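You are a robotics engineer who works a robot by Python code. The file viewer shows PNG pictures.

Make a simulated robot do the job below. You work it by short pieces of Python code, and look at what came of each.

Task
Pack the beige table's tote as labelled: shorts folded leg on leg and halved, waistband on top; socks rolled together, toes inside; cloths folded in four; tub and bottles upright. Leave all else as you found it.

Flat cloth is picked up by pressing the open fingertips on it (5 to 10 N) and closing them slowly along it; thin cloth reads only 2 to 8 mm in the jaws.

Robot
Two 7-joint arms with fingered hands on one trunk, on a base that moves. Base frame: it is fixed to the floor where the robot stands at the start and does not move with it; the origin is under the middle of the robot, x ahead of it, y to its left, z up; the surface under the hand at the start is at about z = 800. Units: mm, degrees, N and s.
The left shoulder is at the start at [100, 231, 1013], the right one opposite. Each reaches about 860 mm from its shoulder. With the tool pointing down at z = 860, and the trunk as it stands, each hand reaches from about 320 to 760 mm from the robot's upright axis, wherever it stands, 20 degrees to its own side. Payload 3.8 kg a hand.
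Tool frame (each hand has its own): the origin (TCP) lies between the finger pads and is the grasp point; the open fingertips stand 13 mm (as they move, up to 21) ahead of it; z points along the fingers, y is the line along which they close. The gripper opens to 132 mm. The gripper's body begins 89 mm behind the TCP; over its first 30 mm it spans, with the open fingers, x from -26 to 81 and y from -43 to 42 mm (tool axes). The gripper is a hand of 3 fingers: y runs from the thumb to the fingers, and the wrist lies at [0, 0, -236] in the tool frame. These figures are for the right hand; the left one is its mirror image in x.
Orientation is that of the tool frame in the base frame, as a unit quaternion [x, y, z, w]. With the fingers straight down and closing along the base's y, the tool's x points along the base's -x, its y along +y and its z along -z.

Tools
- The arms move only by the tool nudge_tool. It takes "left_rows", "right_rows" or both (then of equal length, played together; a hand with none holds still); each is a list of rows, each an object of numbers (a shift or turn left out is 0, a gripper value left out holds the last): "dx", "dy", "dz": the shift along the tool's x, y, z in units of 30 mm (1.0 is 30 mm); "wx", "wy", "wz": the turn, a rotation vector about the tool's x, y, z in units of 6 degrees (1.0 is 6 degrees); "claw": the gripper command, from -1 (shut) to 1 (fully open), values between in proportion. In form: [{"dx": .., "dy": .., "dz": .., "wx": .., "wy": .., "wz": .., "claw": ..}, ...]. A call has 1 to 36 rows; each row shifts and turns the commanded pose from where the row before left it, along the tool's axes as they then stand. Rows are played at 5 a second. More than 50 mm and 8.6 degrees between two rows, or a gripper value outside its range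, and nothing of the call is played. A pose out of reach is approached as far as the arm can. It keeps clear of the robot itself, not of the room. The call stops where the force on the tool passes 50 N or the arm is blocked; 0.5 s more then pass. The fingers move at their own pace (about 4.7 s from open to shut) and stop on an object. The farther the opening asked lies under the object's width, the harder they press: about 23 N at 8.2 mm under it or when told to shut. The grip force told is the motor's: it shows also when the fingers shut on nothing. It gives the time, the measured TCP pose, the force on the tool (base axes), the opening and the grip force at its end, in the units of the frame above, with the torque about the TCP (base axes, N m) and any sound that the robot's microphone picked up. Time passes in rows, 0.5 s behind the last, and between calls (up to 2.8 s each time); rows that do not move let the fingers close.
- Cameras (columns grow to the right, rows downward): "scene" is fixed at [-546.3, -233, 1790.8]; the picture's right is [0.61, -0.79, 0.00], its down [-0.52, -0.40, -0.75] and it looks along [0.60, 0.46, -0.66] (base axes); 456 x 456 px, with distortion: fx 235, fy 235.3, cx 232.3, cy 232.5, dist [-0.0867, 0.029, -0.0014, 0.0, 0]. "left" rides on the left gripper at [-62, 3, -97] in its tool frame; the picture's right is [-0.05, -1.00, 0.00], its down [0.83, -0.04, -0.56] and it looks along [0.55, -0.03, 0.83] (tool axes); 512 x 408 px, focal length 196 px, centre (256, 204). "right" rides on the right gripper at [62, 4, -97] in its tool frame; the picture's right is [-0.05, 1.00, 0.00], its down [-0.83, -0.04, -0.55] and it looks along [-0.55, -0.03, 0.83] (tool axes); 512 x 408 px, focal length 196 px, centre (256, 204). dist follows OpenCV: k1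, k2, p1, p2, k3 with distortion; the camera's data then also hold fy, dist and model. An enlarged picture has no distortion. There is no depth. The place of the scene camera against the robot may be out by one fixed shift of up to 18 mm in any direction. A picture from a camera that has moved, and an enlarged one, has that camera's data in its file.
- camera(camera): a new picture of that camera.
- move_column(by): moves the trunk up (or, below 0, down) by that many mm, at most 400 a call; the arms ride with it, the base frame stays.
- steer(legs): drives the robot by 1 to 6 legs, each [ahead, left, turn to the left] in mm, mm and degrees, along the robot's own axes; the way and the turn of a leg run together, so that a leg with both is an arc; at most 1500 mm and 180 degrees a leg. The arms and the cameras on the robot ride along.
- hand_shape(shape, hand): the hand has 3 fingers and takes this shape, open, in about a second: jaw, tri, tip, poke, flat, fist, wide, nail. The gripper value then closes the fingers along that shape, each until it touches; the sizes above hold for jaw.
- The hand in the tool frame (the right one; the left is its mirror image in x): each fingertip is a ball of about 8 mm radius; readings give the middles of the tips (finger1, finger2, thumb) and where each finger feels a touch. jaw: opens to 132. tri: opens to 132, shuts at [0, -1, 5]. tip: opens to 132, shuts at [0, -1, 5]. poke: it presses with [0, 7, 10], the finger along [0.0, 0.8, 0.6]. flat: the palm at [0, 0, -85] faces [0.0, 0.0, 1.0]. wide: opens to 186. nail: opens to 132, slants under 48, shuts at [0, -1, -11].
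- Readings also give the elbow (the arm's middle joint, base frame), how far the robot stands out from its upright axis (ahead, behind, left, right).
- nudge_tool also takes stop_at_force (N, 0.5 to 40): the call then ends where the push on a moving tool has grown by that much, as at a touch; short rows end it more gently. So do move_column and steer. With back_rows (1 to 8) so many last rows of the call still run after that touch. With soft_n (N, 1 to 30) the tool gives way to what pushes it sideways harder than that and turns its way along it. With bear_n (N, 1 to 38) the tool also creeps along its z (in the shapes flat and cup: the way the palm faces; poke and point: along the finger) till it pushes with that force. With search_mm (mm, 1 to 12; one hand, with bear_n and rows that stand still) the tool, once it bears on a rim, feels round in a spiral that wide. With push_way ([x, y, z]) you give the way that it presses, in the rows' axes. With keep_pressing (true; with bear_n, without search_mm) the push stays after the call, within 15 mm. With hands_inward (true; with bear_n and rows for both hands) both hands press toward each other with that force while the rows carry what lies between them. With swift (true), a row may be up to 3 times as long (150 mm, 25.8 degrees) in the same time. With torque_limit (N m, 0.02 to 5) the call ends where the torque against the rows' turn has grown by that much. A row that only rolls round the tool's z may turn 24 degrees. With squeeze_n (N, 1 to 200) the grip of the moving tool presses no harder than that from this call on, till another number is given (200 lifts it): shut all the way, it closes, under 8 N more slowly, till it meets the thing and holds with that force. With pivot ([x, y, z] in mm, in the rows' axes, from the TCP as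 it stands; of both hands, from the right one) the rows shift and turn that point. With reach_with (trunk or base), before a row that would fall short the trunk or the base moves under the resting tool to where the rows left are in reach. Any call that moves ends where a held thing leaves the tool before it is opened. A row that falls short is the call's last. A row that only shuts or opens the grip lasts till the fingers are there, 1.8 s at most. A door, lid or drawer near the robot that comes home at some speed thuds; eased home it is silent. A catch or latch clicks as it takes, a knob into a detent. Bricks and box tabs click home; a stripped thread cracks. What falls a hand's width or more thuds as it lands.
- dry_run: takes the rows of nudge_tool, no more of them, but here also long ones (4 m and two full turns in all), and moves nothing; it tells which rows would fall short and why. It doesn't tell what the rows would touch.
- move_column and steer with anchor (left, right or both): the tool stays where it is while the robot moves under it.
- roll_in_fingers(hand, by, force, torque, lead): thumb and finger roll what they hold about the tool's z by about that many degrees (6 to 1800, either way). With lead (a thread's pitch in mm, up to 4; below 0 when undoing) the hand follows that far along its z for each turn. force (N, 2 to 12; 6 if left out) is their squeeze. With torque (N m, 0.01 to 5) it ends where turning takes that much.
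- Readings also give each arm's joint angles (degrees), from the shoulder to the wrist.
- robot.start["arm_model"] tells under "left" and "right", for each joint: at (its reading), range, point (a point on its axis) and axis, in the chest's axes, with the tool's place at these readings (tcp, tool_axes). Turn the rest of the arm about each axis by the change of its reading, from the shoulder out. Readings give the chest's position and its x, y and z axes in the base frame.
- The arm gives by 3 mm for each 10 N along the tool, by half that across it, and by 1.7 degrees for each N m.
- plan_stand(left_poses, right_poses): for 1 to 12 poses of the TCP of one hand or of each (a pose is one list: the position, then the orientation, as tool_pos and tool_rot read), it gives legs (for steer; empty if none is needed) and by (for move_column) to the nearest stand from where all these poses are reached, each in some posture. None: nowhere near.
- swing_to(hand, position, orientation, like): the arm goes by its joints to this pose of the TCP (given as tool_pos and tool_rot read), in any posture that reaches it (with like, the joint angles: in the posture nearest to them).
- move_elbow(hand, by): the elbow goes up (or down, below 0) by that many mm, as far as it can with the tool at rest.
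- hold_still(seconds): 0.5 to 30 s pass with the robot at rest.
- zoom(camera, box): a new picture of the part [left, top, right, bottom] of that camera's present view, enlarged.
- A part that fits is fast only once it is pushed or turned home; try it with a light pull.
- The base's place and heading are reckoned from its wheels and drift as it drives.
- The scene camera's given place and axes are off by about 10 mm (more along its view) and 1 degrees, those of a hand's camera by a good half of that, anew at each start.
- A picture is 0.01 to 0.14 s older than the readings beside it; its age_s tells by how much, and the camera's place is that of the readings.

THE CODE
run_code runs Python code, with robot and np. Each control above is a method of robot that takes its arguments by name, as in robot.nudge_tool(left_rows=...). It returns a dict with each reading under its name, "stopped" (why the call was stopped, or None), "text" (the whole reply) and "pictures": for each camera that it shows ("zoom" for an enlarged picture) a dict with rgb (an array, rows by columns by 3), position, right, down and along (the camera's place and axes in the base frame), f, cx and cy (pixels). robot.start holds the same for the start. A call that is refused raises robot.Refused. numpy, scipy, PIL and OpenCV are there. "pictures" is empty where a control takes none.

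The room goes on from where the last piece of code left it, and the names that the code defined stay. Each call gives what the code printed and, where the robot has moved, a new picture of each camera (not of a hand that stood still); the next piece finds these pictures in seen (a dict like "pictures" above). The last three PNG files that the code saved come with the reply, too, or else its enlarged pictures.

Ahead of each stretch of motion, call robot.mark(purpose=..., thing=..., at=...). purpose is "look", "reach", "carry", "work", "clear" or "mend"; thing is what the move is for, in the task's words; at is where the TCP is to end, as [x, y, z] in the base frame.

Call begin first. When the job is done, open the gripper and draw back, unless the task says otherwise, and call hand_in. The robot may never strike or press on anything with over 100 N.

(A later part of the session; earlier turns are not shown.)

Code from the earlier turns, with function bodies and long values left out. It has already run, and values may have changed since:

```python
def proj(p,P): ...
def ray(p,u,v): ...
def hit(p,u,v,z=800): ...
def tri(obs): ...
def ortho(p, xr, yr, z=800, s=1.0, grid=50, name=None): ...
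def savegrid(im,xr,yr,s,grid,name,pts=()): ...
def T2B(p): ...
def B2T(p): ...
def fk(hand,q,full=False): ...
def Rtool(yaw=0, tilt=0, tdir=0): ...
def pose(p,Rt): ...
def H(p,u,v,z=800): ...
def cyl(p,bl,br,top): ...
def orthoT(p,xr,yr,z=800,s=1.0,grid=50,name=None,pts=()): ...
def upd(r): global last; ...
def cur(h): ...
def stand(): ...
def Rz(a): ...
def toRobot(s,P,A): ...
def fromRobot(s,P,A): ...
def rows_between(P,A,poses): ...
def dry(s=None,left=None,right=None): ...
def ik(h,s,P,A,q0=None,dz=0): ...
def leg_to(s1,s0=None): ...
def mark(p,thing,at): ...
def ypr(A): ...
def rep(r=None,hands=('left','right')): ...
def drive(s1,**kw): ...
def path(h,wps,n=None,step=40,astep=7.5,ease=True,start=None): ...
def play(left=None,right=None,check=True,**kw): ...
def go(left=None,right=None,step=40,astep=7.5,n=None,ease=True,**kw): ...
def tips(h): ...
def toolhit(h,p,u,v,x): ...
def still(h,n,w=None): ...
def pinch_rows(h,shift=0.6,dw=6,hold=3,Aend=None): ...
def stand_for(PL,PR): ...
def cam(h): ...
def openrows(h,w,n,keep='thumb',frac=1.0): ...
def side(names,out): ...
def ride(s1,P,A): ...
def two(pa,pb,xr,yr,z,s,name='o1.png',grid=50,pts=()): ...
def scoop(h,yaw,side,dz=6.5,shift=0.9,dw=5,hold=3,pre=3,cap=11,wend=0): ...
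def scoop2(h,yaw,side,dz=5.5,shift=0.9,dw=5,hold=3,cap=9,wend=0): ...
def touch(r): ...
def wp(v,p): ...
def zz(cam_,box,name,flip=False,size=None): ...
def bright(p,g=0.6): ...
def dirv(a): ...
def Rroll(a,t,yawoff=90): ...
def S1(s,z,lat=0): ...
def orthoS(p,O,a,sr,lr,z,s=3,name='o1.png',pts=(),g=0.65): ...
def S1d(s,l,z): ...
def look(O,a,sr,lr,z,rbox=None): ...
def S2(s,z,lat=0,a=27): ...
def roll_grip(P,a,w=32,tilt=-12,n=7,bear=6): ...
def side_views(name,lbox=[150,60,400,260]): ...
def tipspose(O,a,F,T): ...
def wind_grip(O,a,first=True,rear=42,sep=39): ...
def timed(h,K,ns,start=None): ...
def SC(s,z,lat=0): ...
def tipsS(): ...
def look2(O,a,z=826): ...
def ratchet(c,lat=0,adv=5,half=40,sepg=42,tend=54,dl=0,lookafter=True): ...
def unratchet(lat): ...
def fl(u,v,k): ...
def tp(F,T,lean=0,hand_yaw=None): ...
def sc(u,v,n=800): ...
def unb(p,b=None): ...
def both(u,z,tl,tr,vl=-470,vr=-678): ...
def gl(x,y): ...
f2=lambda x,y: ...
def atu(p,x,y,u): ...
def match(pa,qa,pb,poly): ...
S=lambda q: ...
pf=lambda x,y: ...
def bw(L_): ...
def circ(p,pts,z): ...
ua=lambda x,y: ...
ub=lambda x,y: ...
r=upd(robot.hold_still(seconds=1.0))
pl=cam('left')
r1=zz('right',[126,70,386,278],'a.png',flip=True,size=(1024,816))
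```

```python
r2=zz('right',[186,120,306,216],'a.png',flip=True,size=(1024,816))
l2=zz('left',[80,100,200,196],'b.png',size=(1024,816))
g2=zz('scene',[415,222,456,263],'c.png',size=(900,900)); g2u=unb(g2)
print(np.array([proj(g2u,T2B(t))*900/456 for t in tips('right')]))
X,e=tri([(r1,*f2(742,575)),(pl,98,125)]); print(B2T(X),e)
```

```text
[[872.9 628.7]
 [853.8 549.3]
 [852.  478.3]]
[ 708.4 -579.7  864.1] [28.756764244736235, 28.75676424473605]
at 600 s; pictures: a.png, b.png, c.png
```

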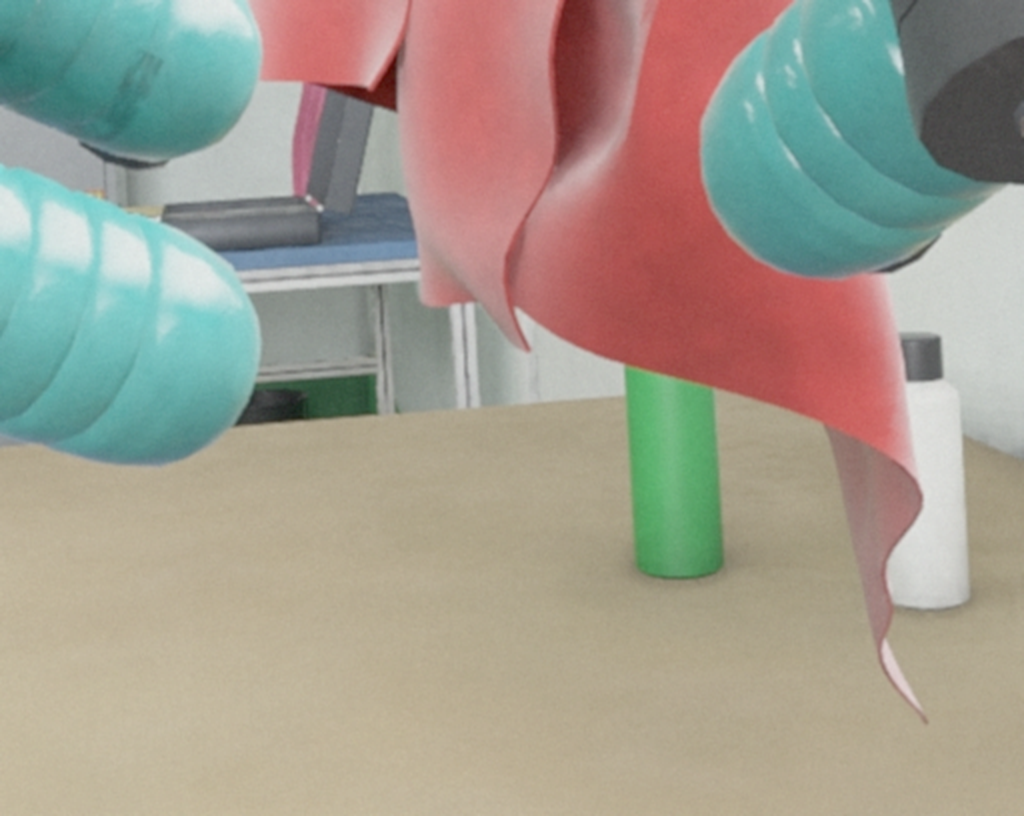

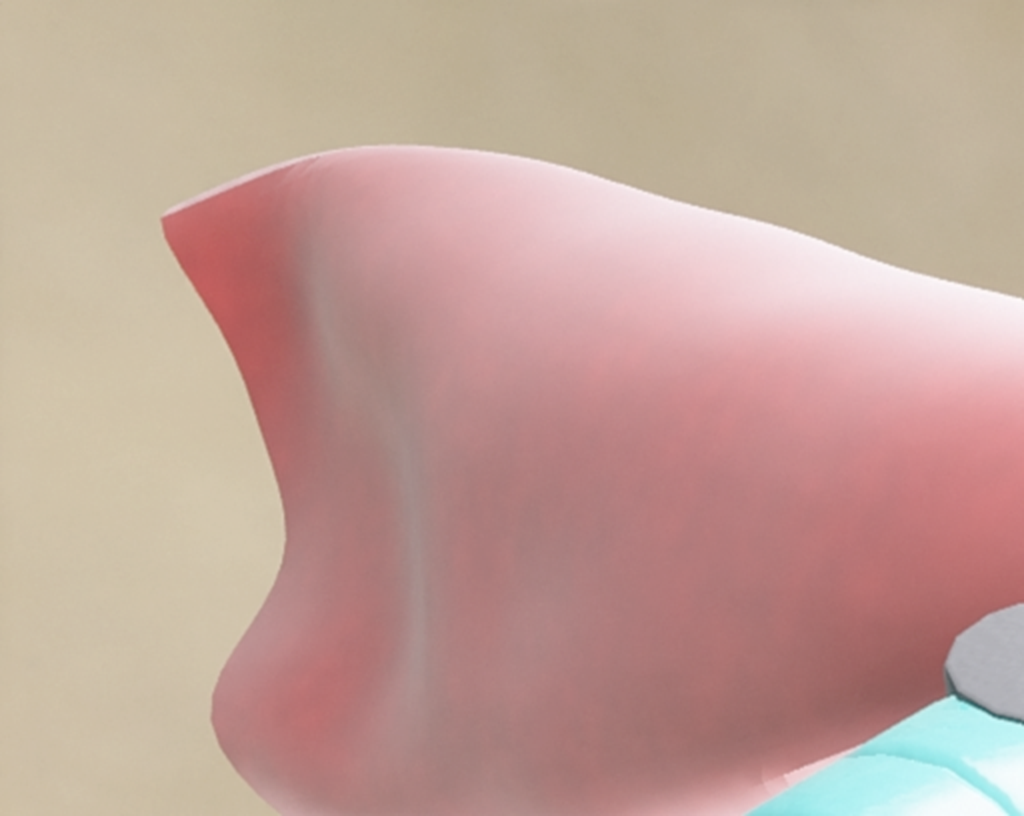

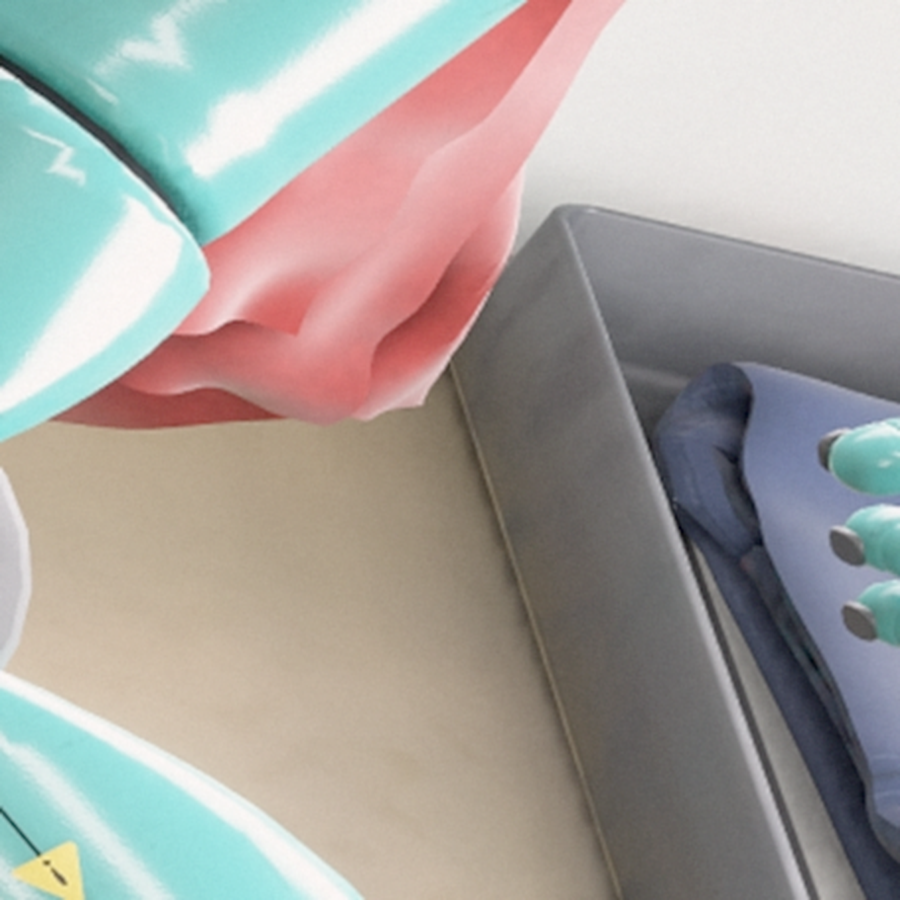

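```python
d=np.array([-12,15]); S=lambda q: sc(*(np.array(q)+d),900)
X,e=tri([(r2,*f2(528,351)),(g2u,*S((424,406)))]); Cg=B2T(X); print('D',Cg,e)
hem=[S(q) for q in [(424,406),(430,380),(450,350),(490,290),(515,240),(523,170)]]
for q in [(512,310),(508,260),(530,210),(554,160),(551,70),(560,5)]: print('side',match(r2,f2(*q),g2u,hem))
hem=[S(q) for q in [(424,406),(385,412),(360,420),(330,424),(280,412),(200,388),(160,392),(120,382)]]
for q in [(500,328),(470,295),(440,265)]: print('bot',match(r2,f2(*q),g2u,hem))
X,e=tri([(r2,*f2(395,105)),(g2u,*S((298,333)))]); print('B?',B2T(X),e)
X,e=tri([(r2,*f2(372,90)),(g2u,*S((298,333)))]); print('B?',B2T(X),e)
```

```text
D [ 627.6 -718.   975.3] [4.219075321355675, 4.219075321355959]
side (array([ 625.3, -716.4,  978.8]), 2.588575691909052, array([208.7, 213.3]))
side (array([ 624. , -715.1,  982.7]), 0.09741419748275346, array([208.7, 213.3]))
side (array([ 627.2, -714. ,  988.4]), 0.014791355287160156, array([211.7, 200.6]))
side (array([ 630.3, -714.8,  994.4]), 0.010023874109368705, array([219.5, 188.6]))
side (array([ 630.7, -714. , 1005.6]), 0.12401134772941137, array([231. , 171.3]))
side (array([ 632.1, -714. , 1013.3]), 0.13792495622725717, array([239.4, 158.7]))
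bot (array([ 624.6, -705. ,  972.9]), 0.014170643811704782, array([173.7, 220.7]))
bot (array([ 620.9, -705.2,  977.5]), 0.013072726731582265, array([180.7, 219. ]))
bot (array([ 617.3, -704.7,  981.5]), 0.016206633912353188, array([185.5, 217.5]))
B? [ 616.1 -677.8 1001.3] [0.7540980191518929, 0.7540980191518052]
B? [ 613.  -676.4 1003.5] [0.890916583541626, 0.8909165835413914]
at 600 s; pictures: none, as the robot has not moved
```

```python
Ag=Rtool(84,56,84)
r=go(right=[((622,-762,988),Ag,26)],step=16); rep(r,('right',))
r4=zz('right',[176,116,336,244],'a.png',flip=True,size=(1024,816))
g3=zz('scene',[425,226,456,257],'c.png',size=(900,900))
```

```text
t 601.5 stopped: None []
  right [ 622.  -762.2  988.3] yaw/tilt/dir [84.4 55.8 84.3] w 24.4 g 0.1 F [-0.6 -0.6 -0.7] q [ 121.   34.  -56.   72.  106.  -57. -113.]
  stand [  28.4 -946.7   -0.1]
at 602 s; pictures: scene, right, a.png, c.png
```

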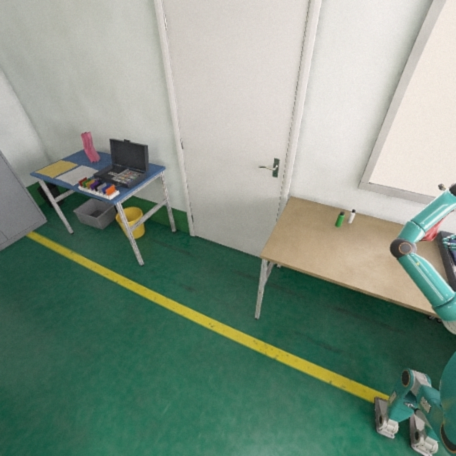

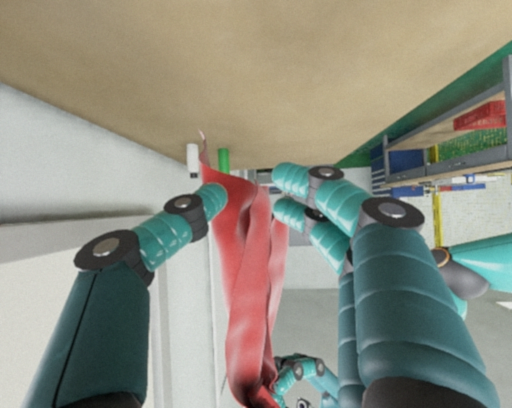

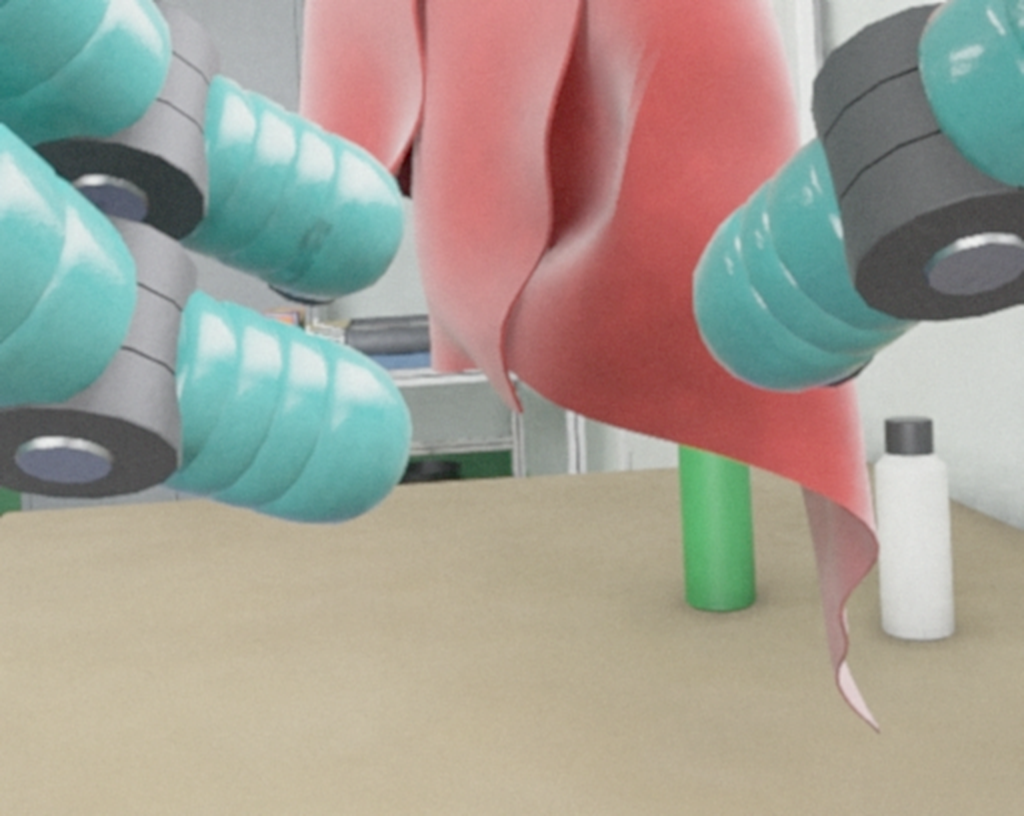

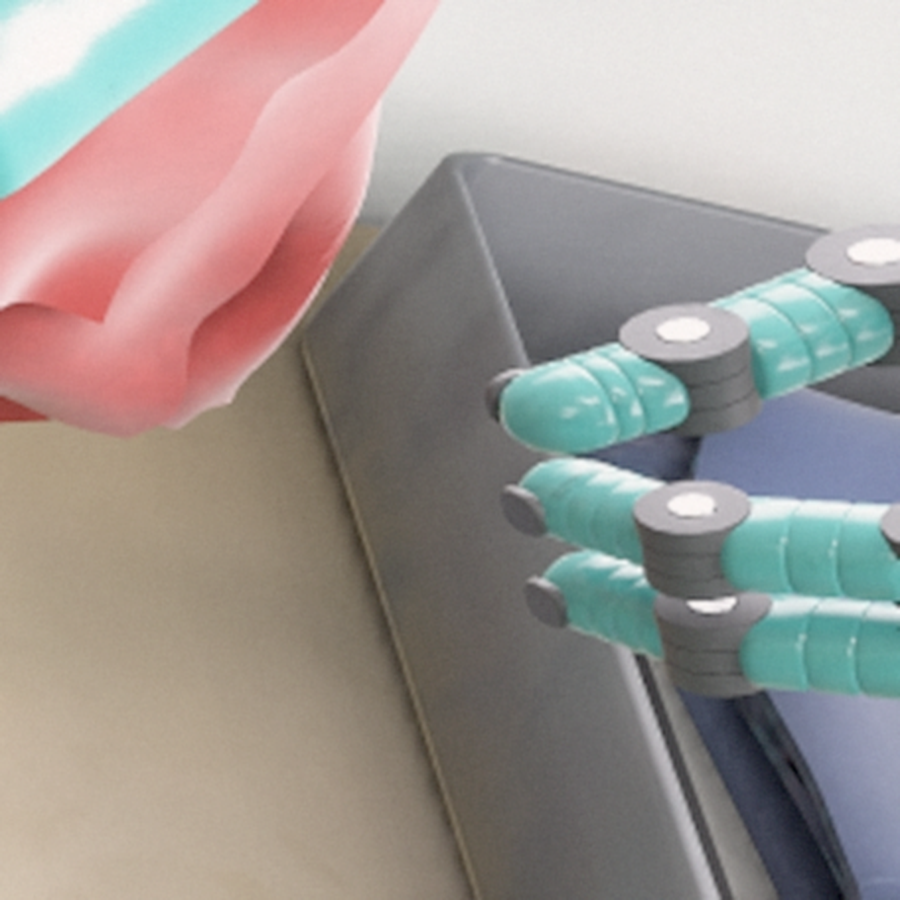

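```python
g3u=unb(g3)
pred=np.array([proj(g3u,T2B(t))*900/456 for t in tips('right')]); obs=np.array([[585,588],[558,495],[548,410]]); d=(pred-obs).mean(0); print(pred,d)
for nm,a,b in [('D',(528,351),(521,412)),('C',(927,723),(879,732)),('wig',(508,262),(503,338)),('w2',(554,160),(551,235)),('cone',(921,495),(879,548))]:
    X,e=tri([(r2,*f2(*a)),(r4,*f2(*b))]); print(nm,B2T(X),np.round(e,1),proj(g3u,X)*900/456-d)
S=lambda q: sc(*(np.array(q)+d),900)
for q in [(232,403),(175,428),(130,436)]:
    X,e=tri([(r4,*f2(521,412)),(g3u,*S(q))]); print(q,B2T(X),e)
```

```text
[[549.1 619.1]
 [526.5 516.2]
 [527.1 430.3]] [-29.5  24.2]
D [ 631.7 -689.4  967.1] [0.2 0.2] [ 77.7 409.2]
C [ 683.6 -696.9  914.8] [1.7 1.7] [-64.3 445.7]
wig [ 629.9 -686.6  978.7] [0.7 0.7] [ 96.5 368.1]
w2 [ 638.  -684.4  993.4] [0.2 0.2] [119. 285.]
cone [ 678.9 -709.2  947.8] [0.1 0.1] [ 99.2 361.8]
(232, 403) [ 630.9 -710.9  973.1] [3.8503887893886017, 3.850388789388975]
(175, 428) [ 629.8 -704.2  969.2] [0.30395629503978916, 0.30395629503974925]
(130, 436) [ 629.7 -698.2  967. ] [1.3918151778916963, 1.3918151778913515]
at 602 s; pictures: none, as the robot has not moved
```

```python
Ag=Rtool(78,56,78); Pg=np.array([625,-692.5,986.5])
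print(dry(None,right=[(Pg,Ag)])[:80])
r=go(right=[((623,-725,987),Ag,22),(Pg,Ag,22)],step=14); rep(r,('right',))
r4=zz('right',[166,116,346,260],'a.png',flip=True,size=(1024,816))
g3=zz('scene',[418,222,449,253],'c.png',size=(900,900))
```

```text
every row is in reach
right fingertips at the last pose, as now bent (base frame
t 603.5 stopped: None []
  right [ 625.2 -692.3  986.7] yaw/tilt/dir [78.  55.9 77.9] w 21.4 g 0.0 F [-0.6 -0.6 -0.8] q [ 126.   25.  -59.   65.   97.  -52. -103.]
  stand [  28.4 -946.7   -0.1]
at 605 s; pictures: scene, right, a.png, c.png
```

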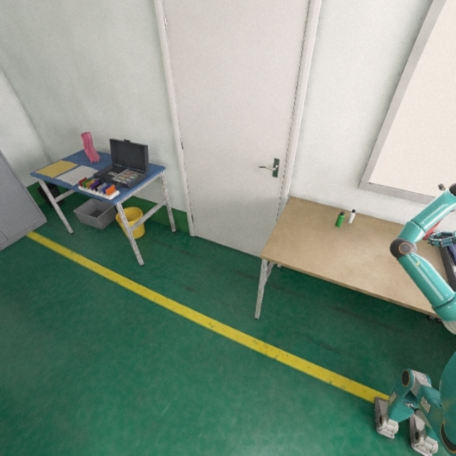

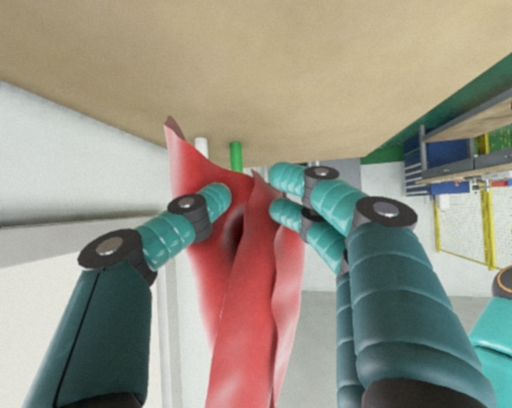

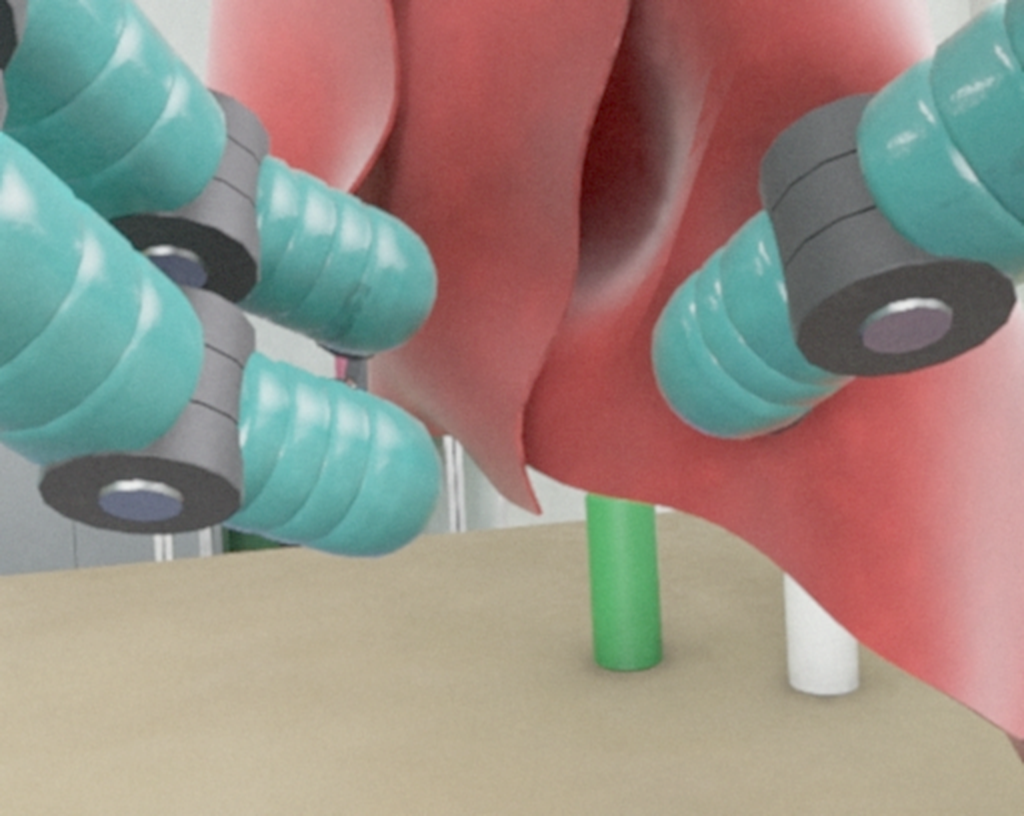

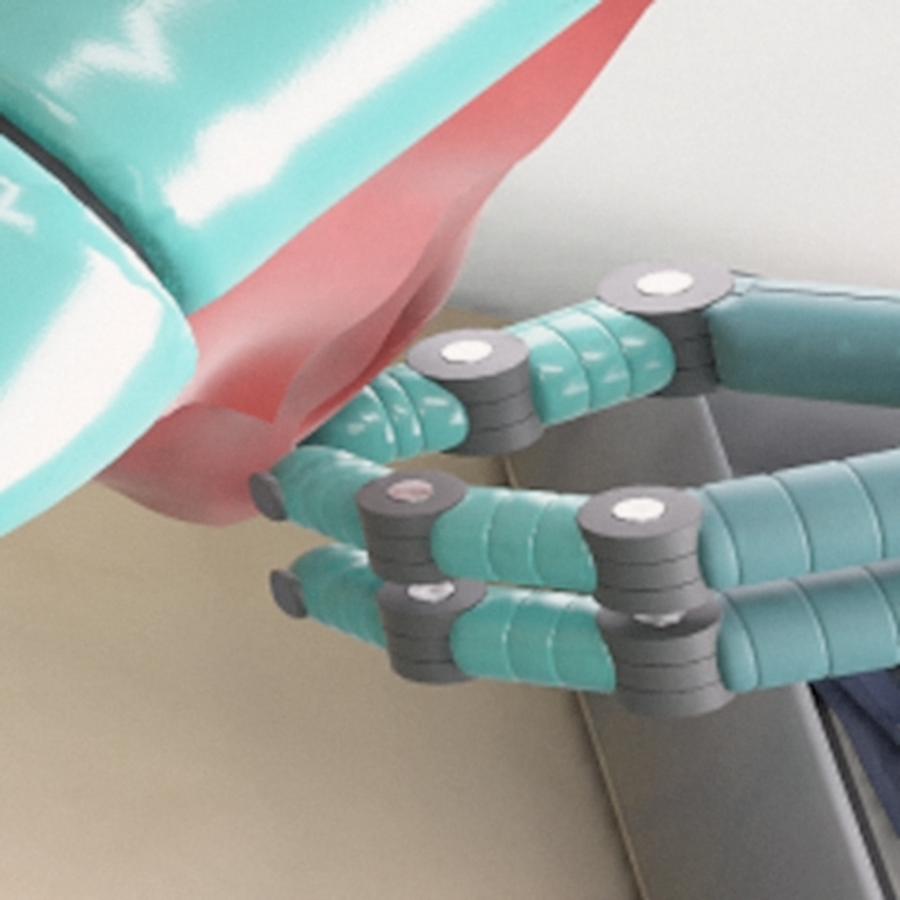

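```python
Pg2=Pg+[1,13,-1]
r=play(right=timed('right',[(Pg+[0,5,0],Ag,14),(Pg2,Ag,13)],[2,3])); rep(r,('right',))
r4=zz('right',[166,116,346,260],'a.png',flip=True,size=(1024,816))
g3=zz('scene',[418,222,449,253],'c.png',size=(900,900))
```

```text
t 605.8 stopped: None []
  right [ 625.5 -679.7  985.1] yaw/tilt/dir [77.8 55.9 77.7] w 13.2 g 0.0 F [-0.6 -0.6 -0.7] q [ 126.   22.  -59.   62.   97.  -52. -103.]
  stand [  28.4 -946.7   -0.1]
at 606 s; pictures: scene, right, a.png, c.png
```

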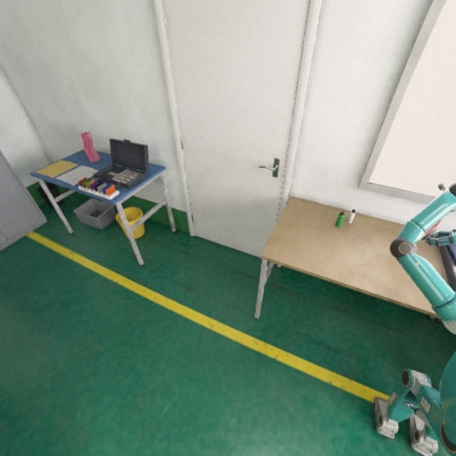

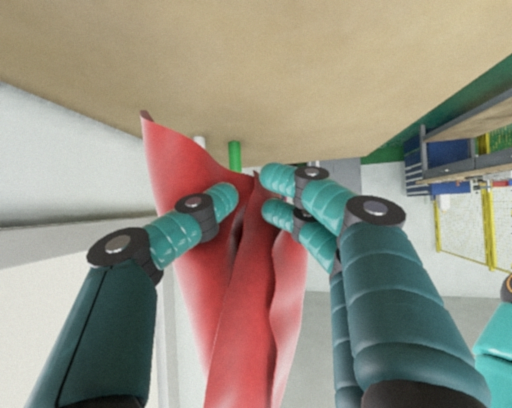

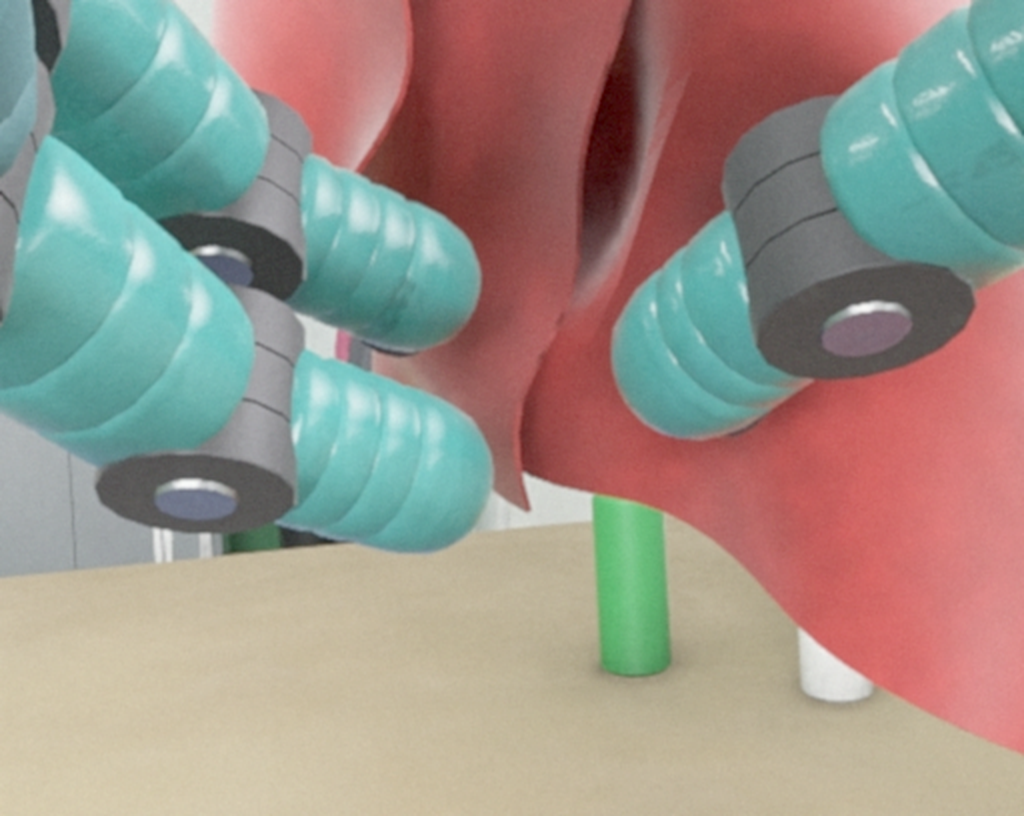

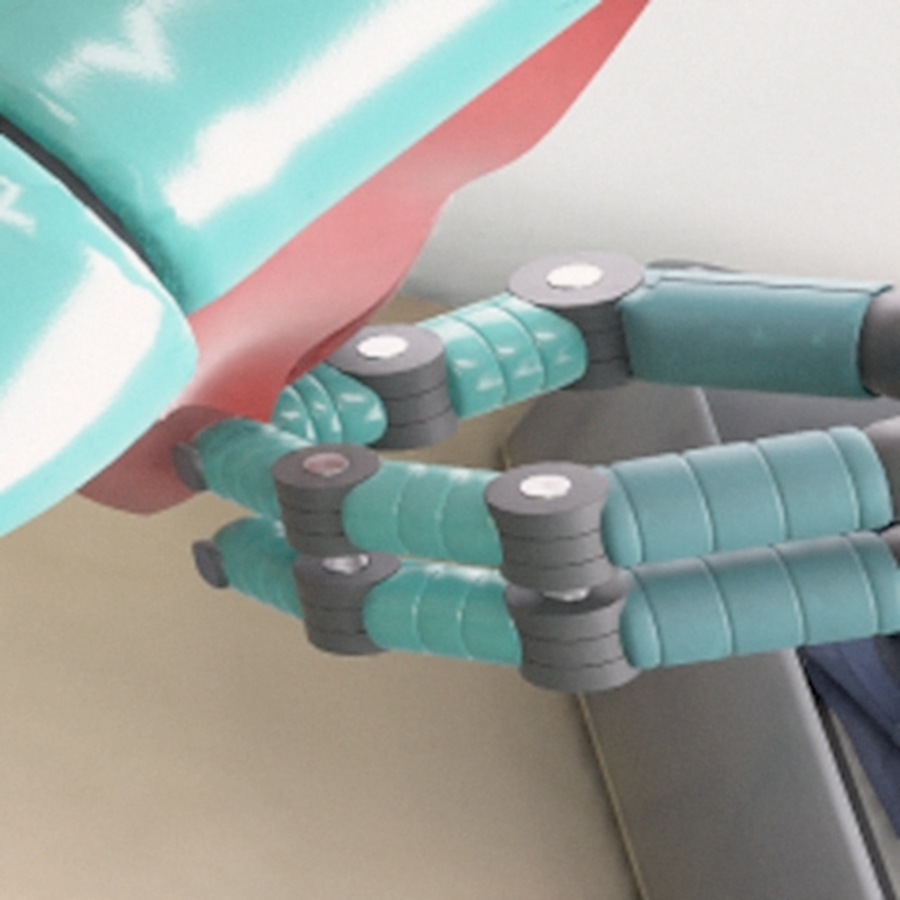

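```python
r=play(right=timed('right',[(Pg2+[0,1,0],Ag,0),(Pg2+[0,1,0],Ag,0),(Pg2+[-2,-35,18],Ag,0)],[2,5,3])); rep(r,('right',))
r4=zz('right',[146,100,366,276],'a.png',flip=True,size=(1024,816))
g3=zz('scene',[418,215,456,253],'c.png',size=(900,900))
```

```text
t 608.9 stopped: None []
  right [ 624.4 -714.7 1002.8] yaw/tilt/dir [77.9 56.4 78. ] w 0.0 g 23.3 F [-0.7 -0.3 -0.7] q [ 127.   29.  -59.   69.   99.  -52. -102.]
  stand [  28.4 -946.7   -0.1]
at 611 s; pictures: scene, right, a.png, c.png
```

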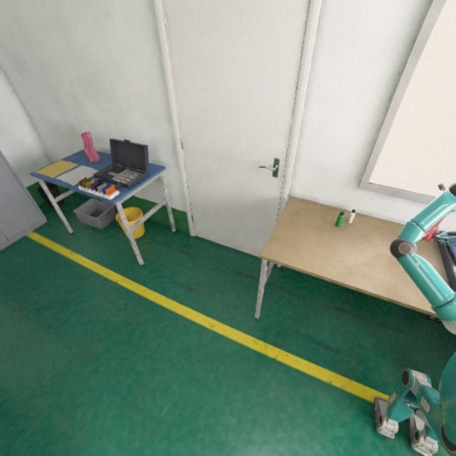

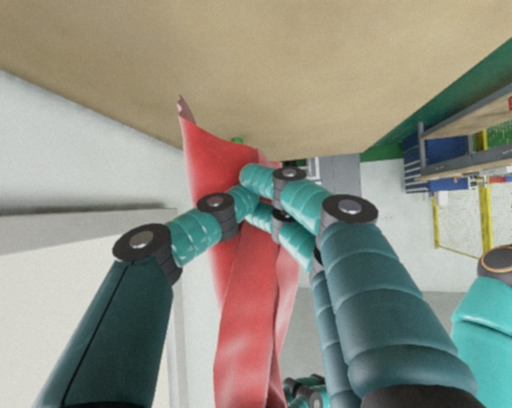

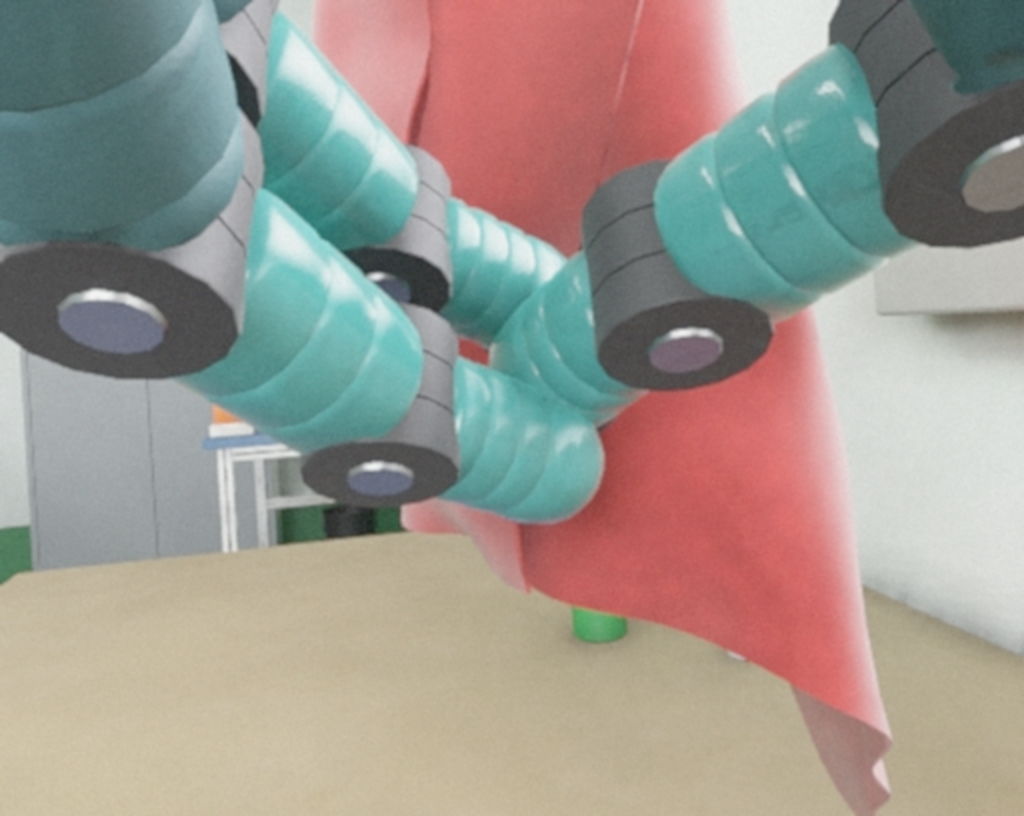

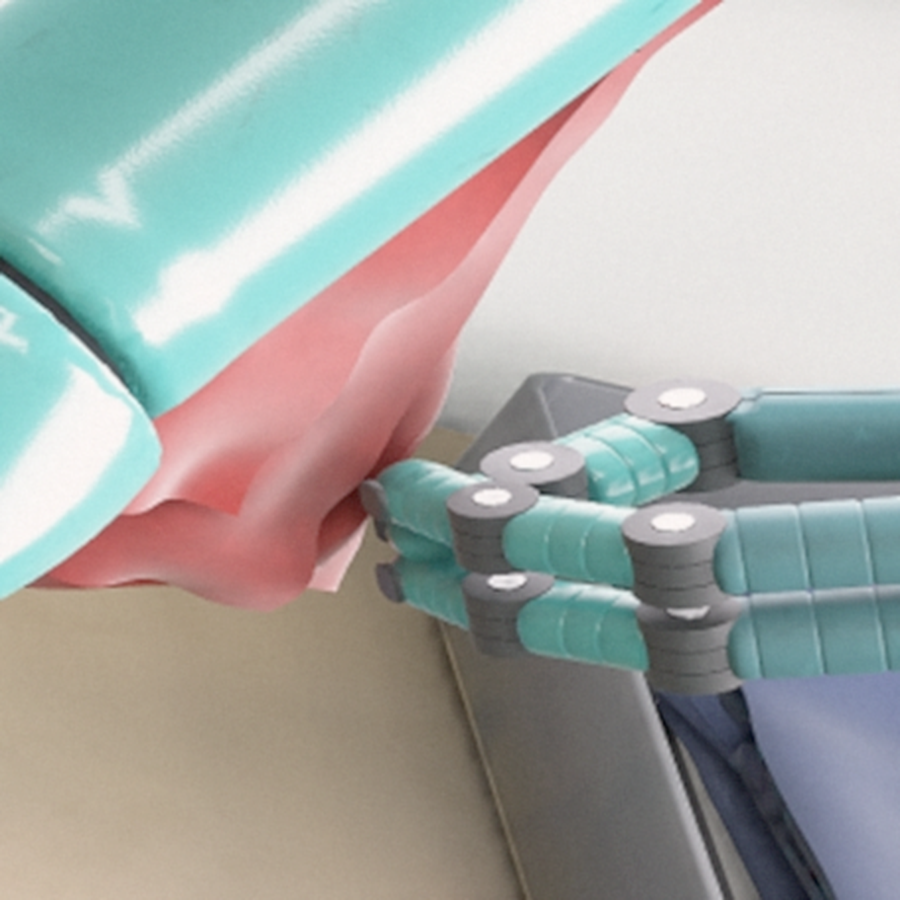

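```python
pr=cam('right'); r5=zz('right',[150,80,230,144],'a.png',flip=True,size=(1024,816))
g3u=unb(g3); d=np.array([-24,20]); S=lambda q: sc(*(np.array(q)+d),900)
print(np.array([proj(g3u,T2B(t))*900/456 for t in tips('right')]))
X,e=tri([(r2,*f2(927,723)),(g3u,*S((335,592)))]); print(B2T(X),e)
X,e=tri([(pr,180,95),(g3u,*S((335,592)))]); print(B2T(X),e)
X,e=tri([(pr,180,95),(r2,*f2(927,723))]); print(B2T(X),e)
```

```text
[[404.4 589.8]
 [382.9 500.4]
 [403.4 540.9]]
[ 672.3 -731.6  934.6] [8.52797766301346, 8.527977663013601]
[ 665.  -726.8  944.8] [4.0865451935128245, 4.086545193512707]
[ 698.6 -670.4  903.4] [2.3239609776326957, 2.323960977632824]
at 613 s; pictures: a.png
```

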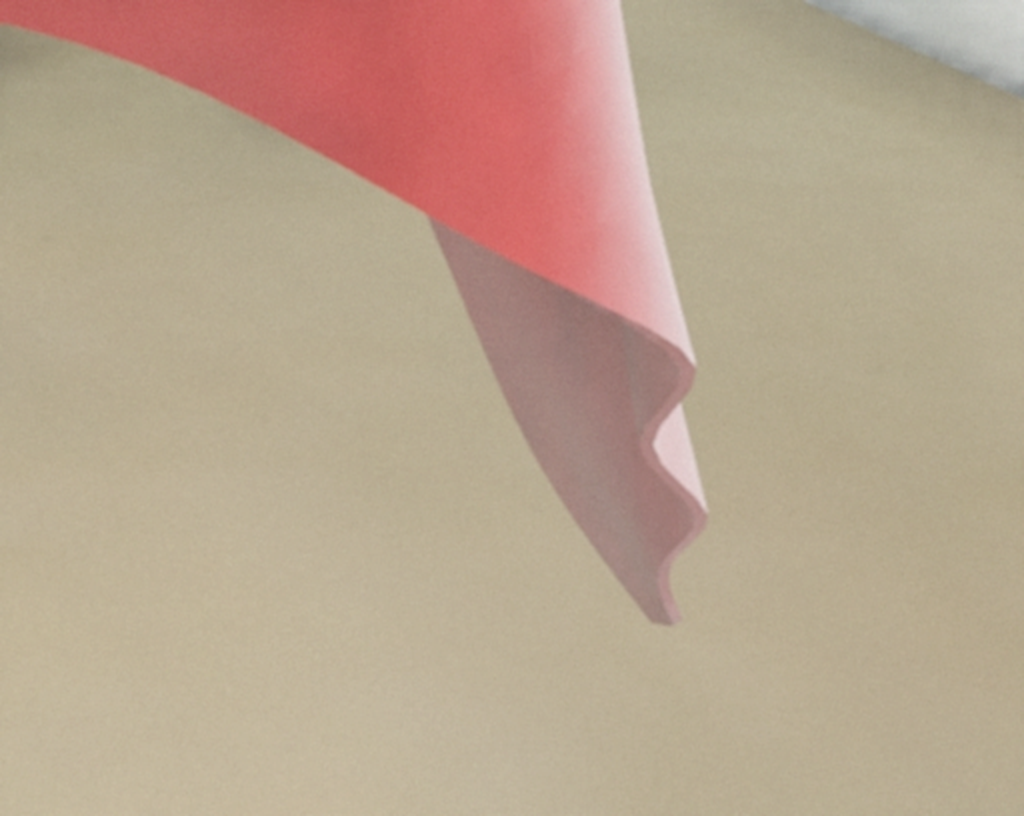

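```python
PL0,AL0=cur('left'); Ag=Rtool(86,72,86)
mark('mend','red cloth',(637,-665,985))
r=go(left=[(PL0+[-55,15,65],AL0,0)],right=[((626,-745,1000),Rtool(82,64,82),14),((634,-755,985),Ag,30)],n=10); rep(r)
r=upd(robot.hold_still(seconds=1.0))
PL1,AL1=cur('left'); pr=cam('right')
r6=zz('right',[186,130,326,242],'a.png',flip=True,size=(1024,816))
g3=zz('scene',[410,210,456,256],'c.png',size=(900,900))
```

```text
t 615.2 stopped: None []
  left [ 560.2 -643.7 1254.3] yaw/tilt/dir [ 24.4  48.4 -24.5] w 1.4 g 23.2 F [ 0.7 -0.5 -1. ] q [150.  88. -52.  84. -79. 100. -16.]
  right [ 634.1 -755.3  984.9] yaw/tilt/dir [86.  71.7 86. ] w 28.8 g 0.1 F [-0.6 -0.6 -1.1] q [ 110.   33.  -48.   73.  110.  -47. -126.]
  stand [  28.4 -946.7   -0.1]
at 617 s; pictures: scene, right, left, a.png, c.png
```

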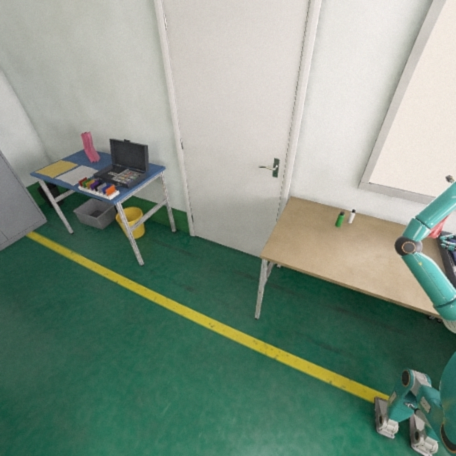

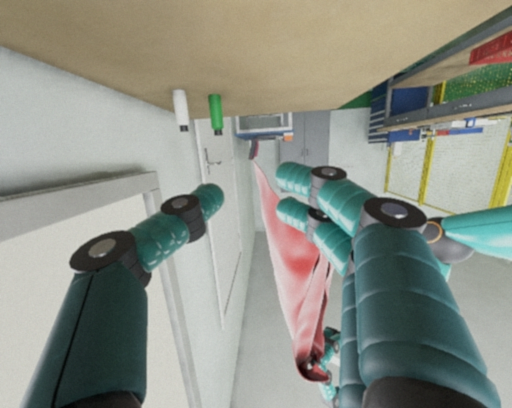

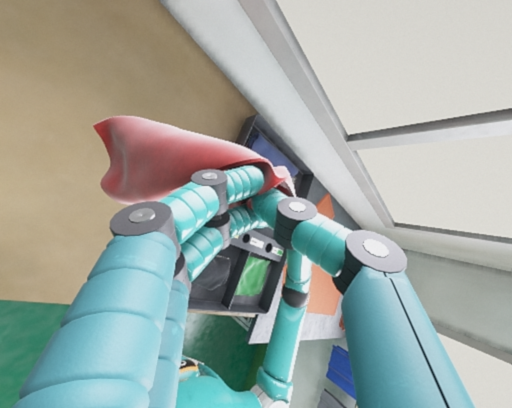

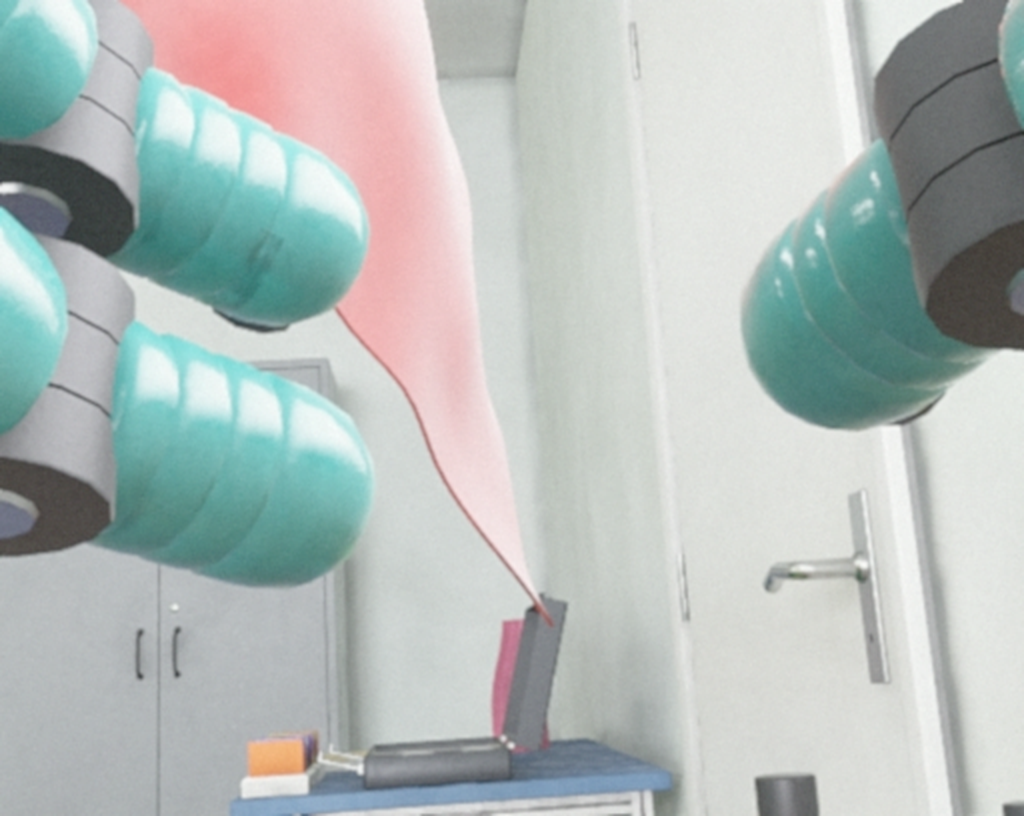

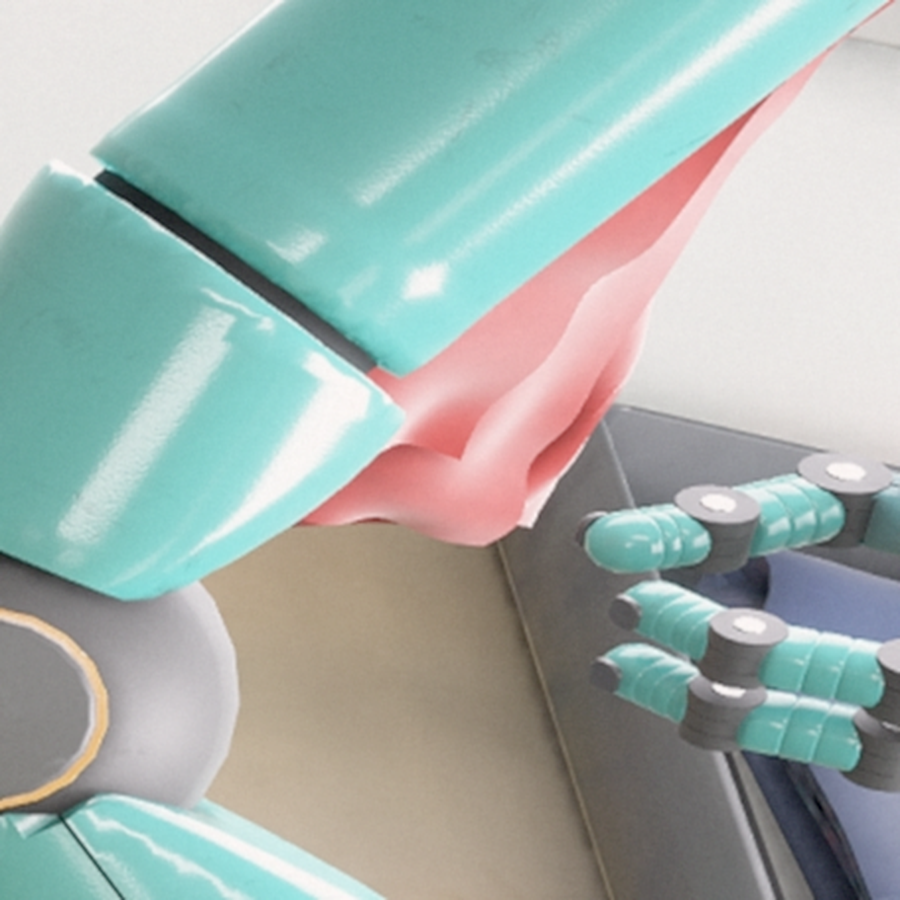

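```python
def shifted(p,dT):
    q=dict(p); q['position']=p['position']+T2B(dT)-T2B(np.zeros(3)); return q
dT=PL1-PL0
r5s=shifted(r5,dT); r2s=shifted(r2,dT)
for nm,pa,a in (('r5',r5s,(668,625)),('r2',r2s,(927,723))):
    X,e=tri([(pa,*f2(*a)),(r6,*f2(553,624))]); print(nm,B2T(X),e)
Cx=X
g3u=unb(g3); pred=np.array([proj(g3u,T2B(t))*900/456 for t in tips('right')]); obs=np.array([[632,672],[648,608],[612,543]]); d=(pred-obs).mean(0); print(d)
print('C in scene',proj(g3u,Cx)*900/456-d)
X,e=tri([(r6,*f2(553,624)),(g3u,*sc(*(np.array((532,527))+d),900))]); print(B2T(X),e)
hem=[f2(*q) for q in [(553,624),(500,560),(450,490),(410,400),(340,312)]]
for q in [(660,575),(706,515),(645,445),(695,372),(600,305)]: print(match(r5s,f2(*q),r6,hem))
```

```text
r5 [ 649.5 -651.1  965.1] [1.669919709338911, 1.6699197093392286]
r2 [ 647.7 -645.7  963.3] [1.4290657467965522, 1.429065746796554]
[-18.7  18.4]
C in scene [153.  508.7]
[ 646.  -729.3  973.3] [13.52618504012958, 13.526185040129578]
(array([ 628. , -684. ,  990.4]), 0.007691339101867784, array([304.2, 201.8]))
(array([ 620. , -698.4, 1001.2]), 1.344902771123645, array([342., 252.]))
(array([ 619.9, -693.4, 1002.5]), 1.4085073136603825, array([342., 252.]))
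(array([ 621.5, -693. , 1004.3]), 3.714549324366402, array([342., 252.]))
(array([ 621. , -686.1, 1005.6]), 3.137359061064244, array([342., 252.]))
at 617 s; pictures: none, as the robot has not moved
```

```python
Ag=Rtool(68,78,68)
r=go(right=[((618,-706,966),Ag,28)],step=14,astep=5); rep(r,('right',))
r7=zz('right',[186,130,326,242],'a.png',flip=True,size=(1024,816))
g3=zz('scene',[410,215,456,261],'c.png',size=(900,900))
```

```text
t 618.3 stopped: None []
  right [ 617.4 -706.1  966.1] yaw/tilt/dir [68.1 78.4 68.1] w 27.8 g 0.0 F [-0.6 -0.7 -0.9] q [111.  33. -61.  90.  55. -26. -64.]
  stand [  28.4 -946.7   -0.1]
at 618 s; pictures: scene, right, a.png, c.png
```

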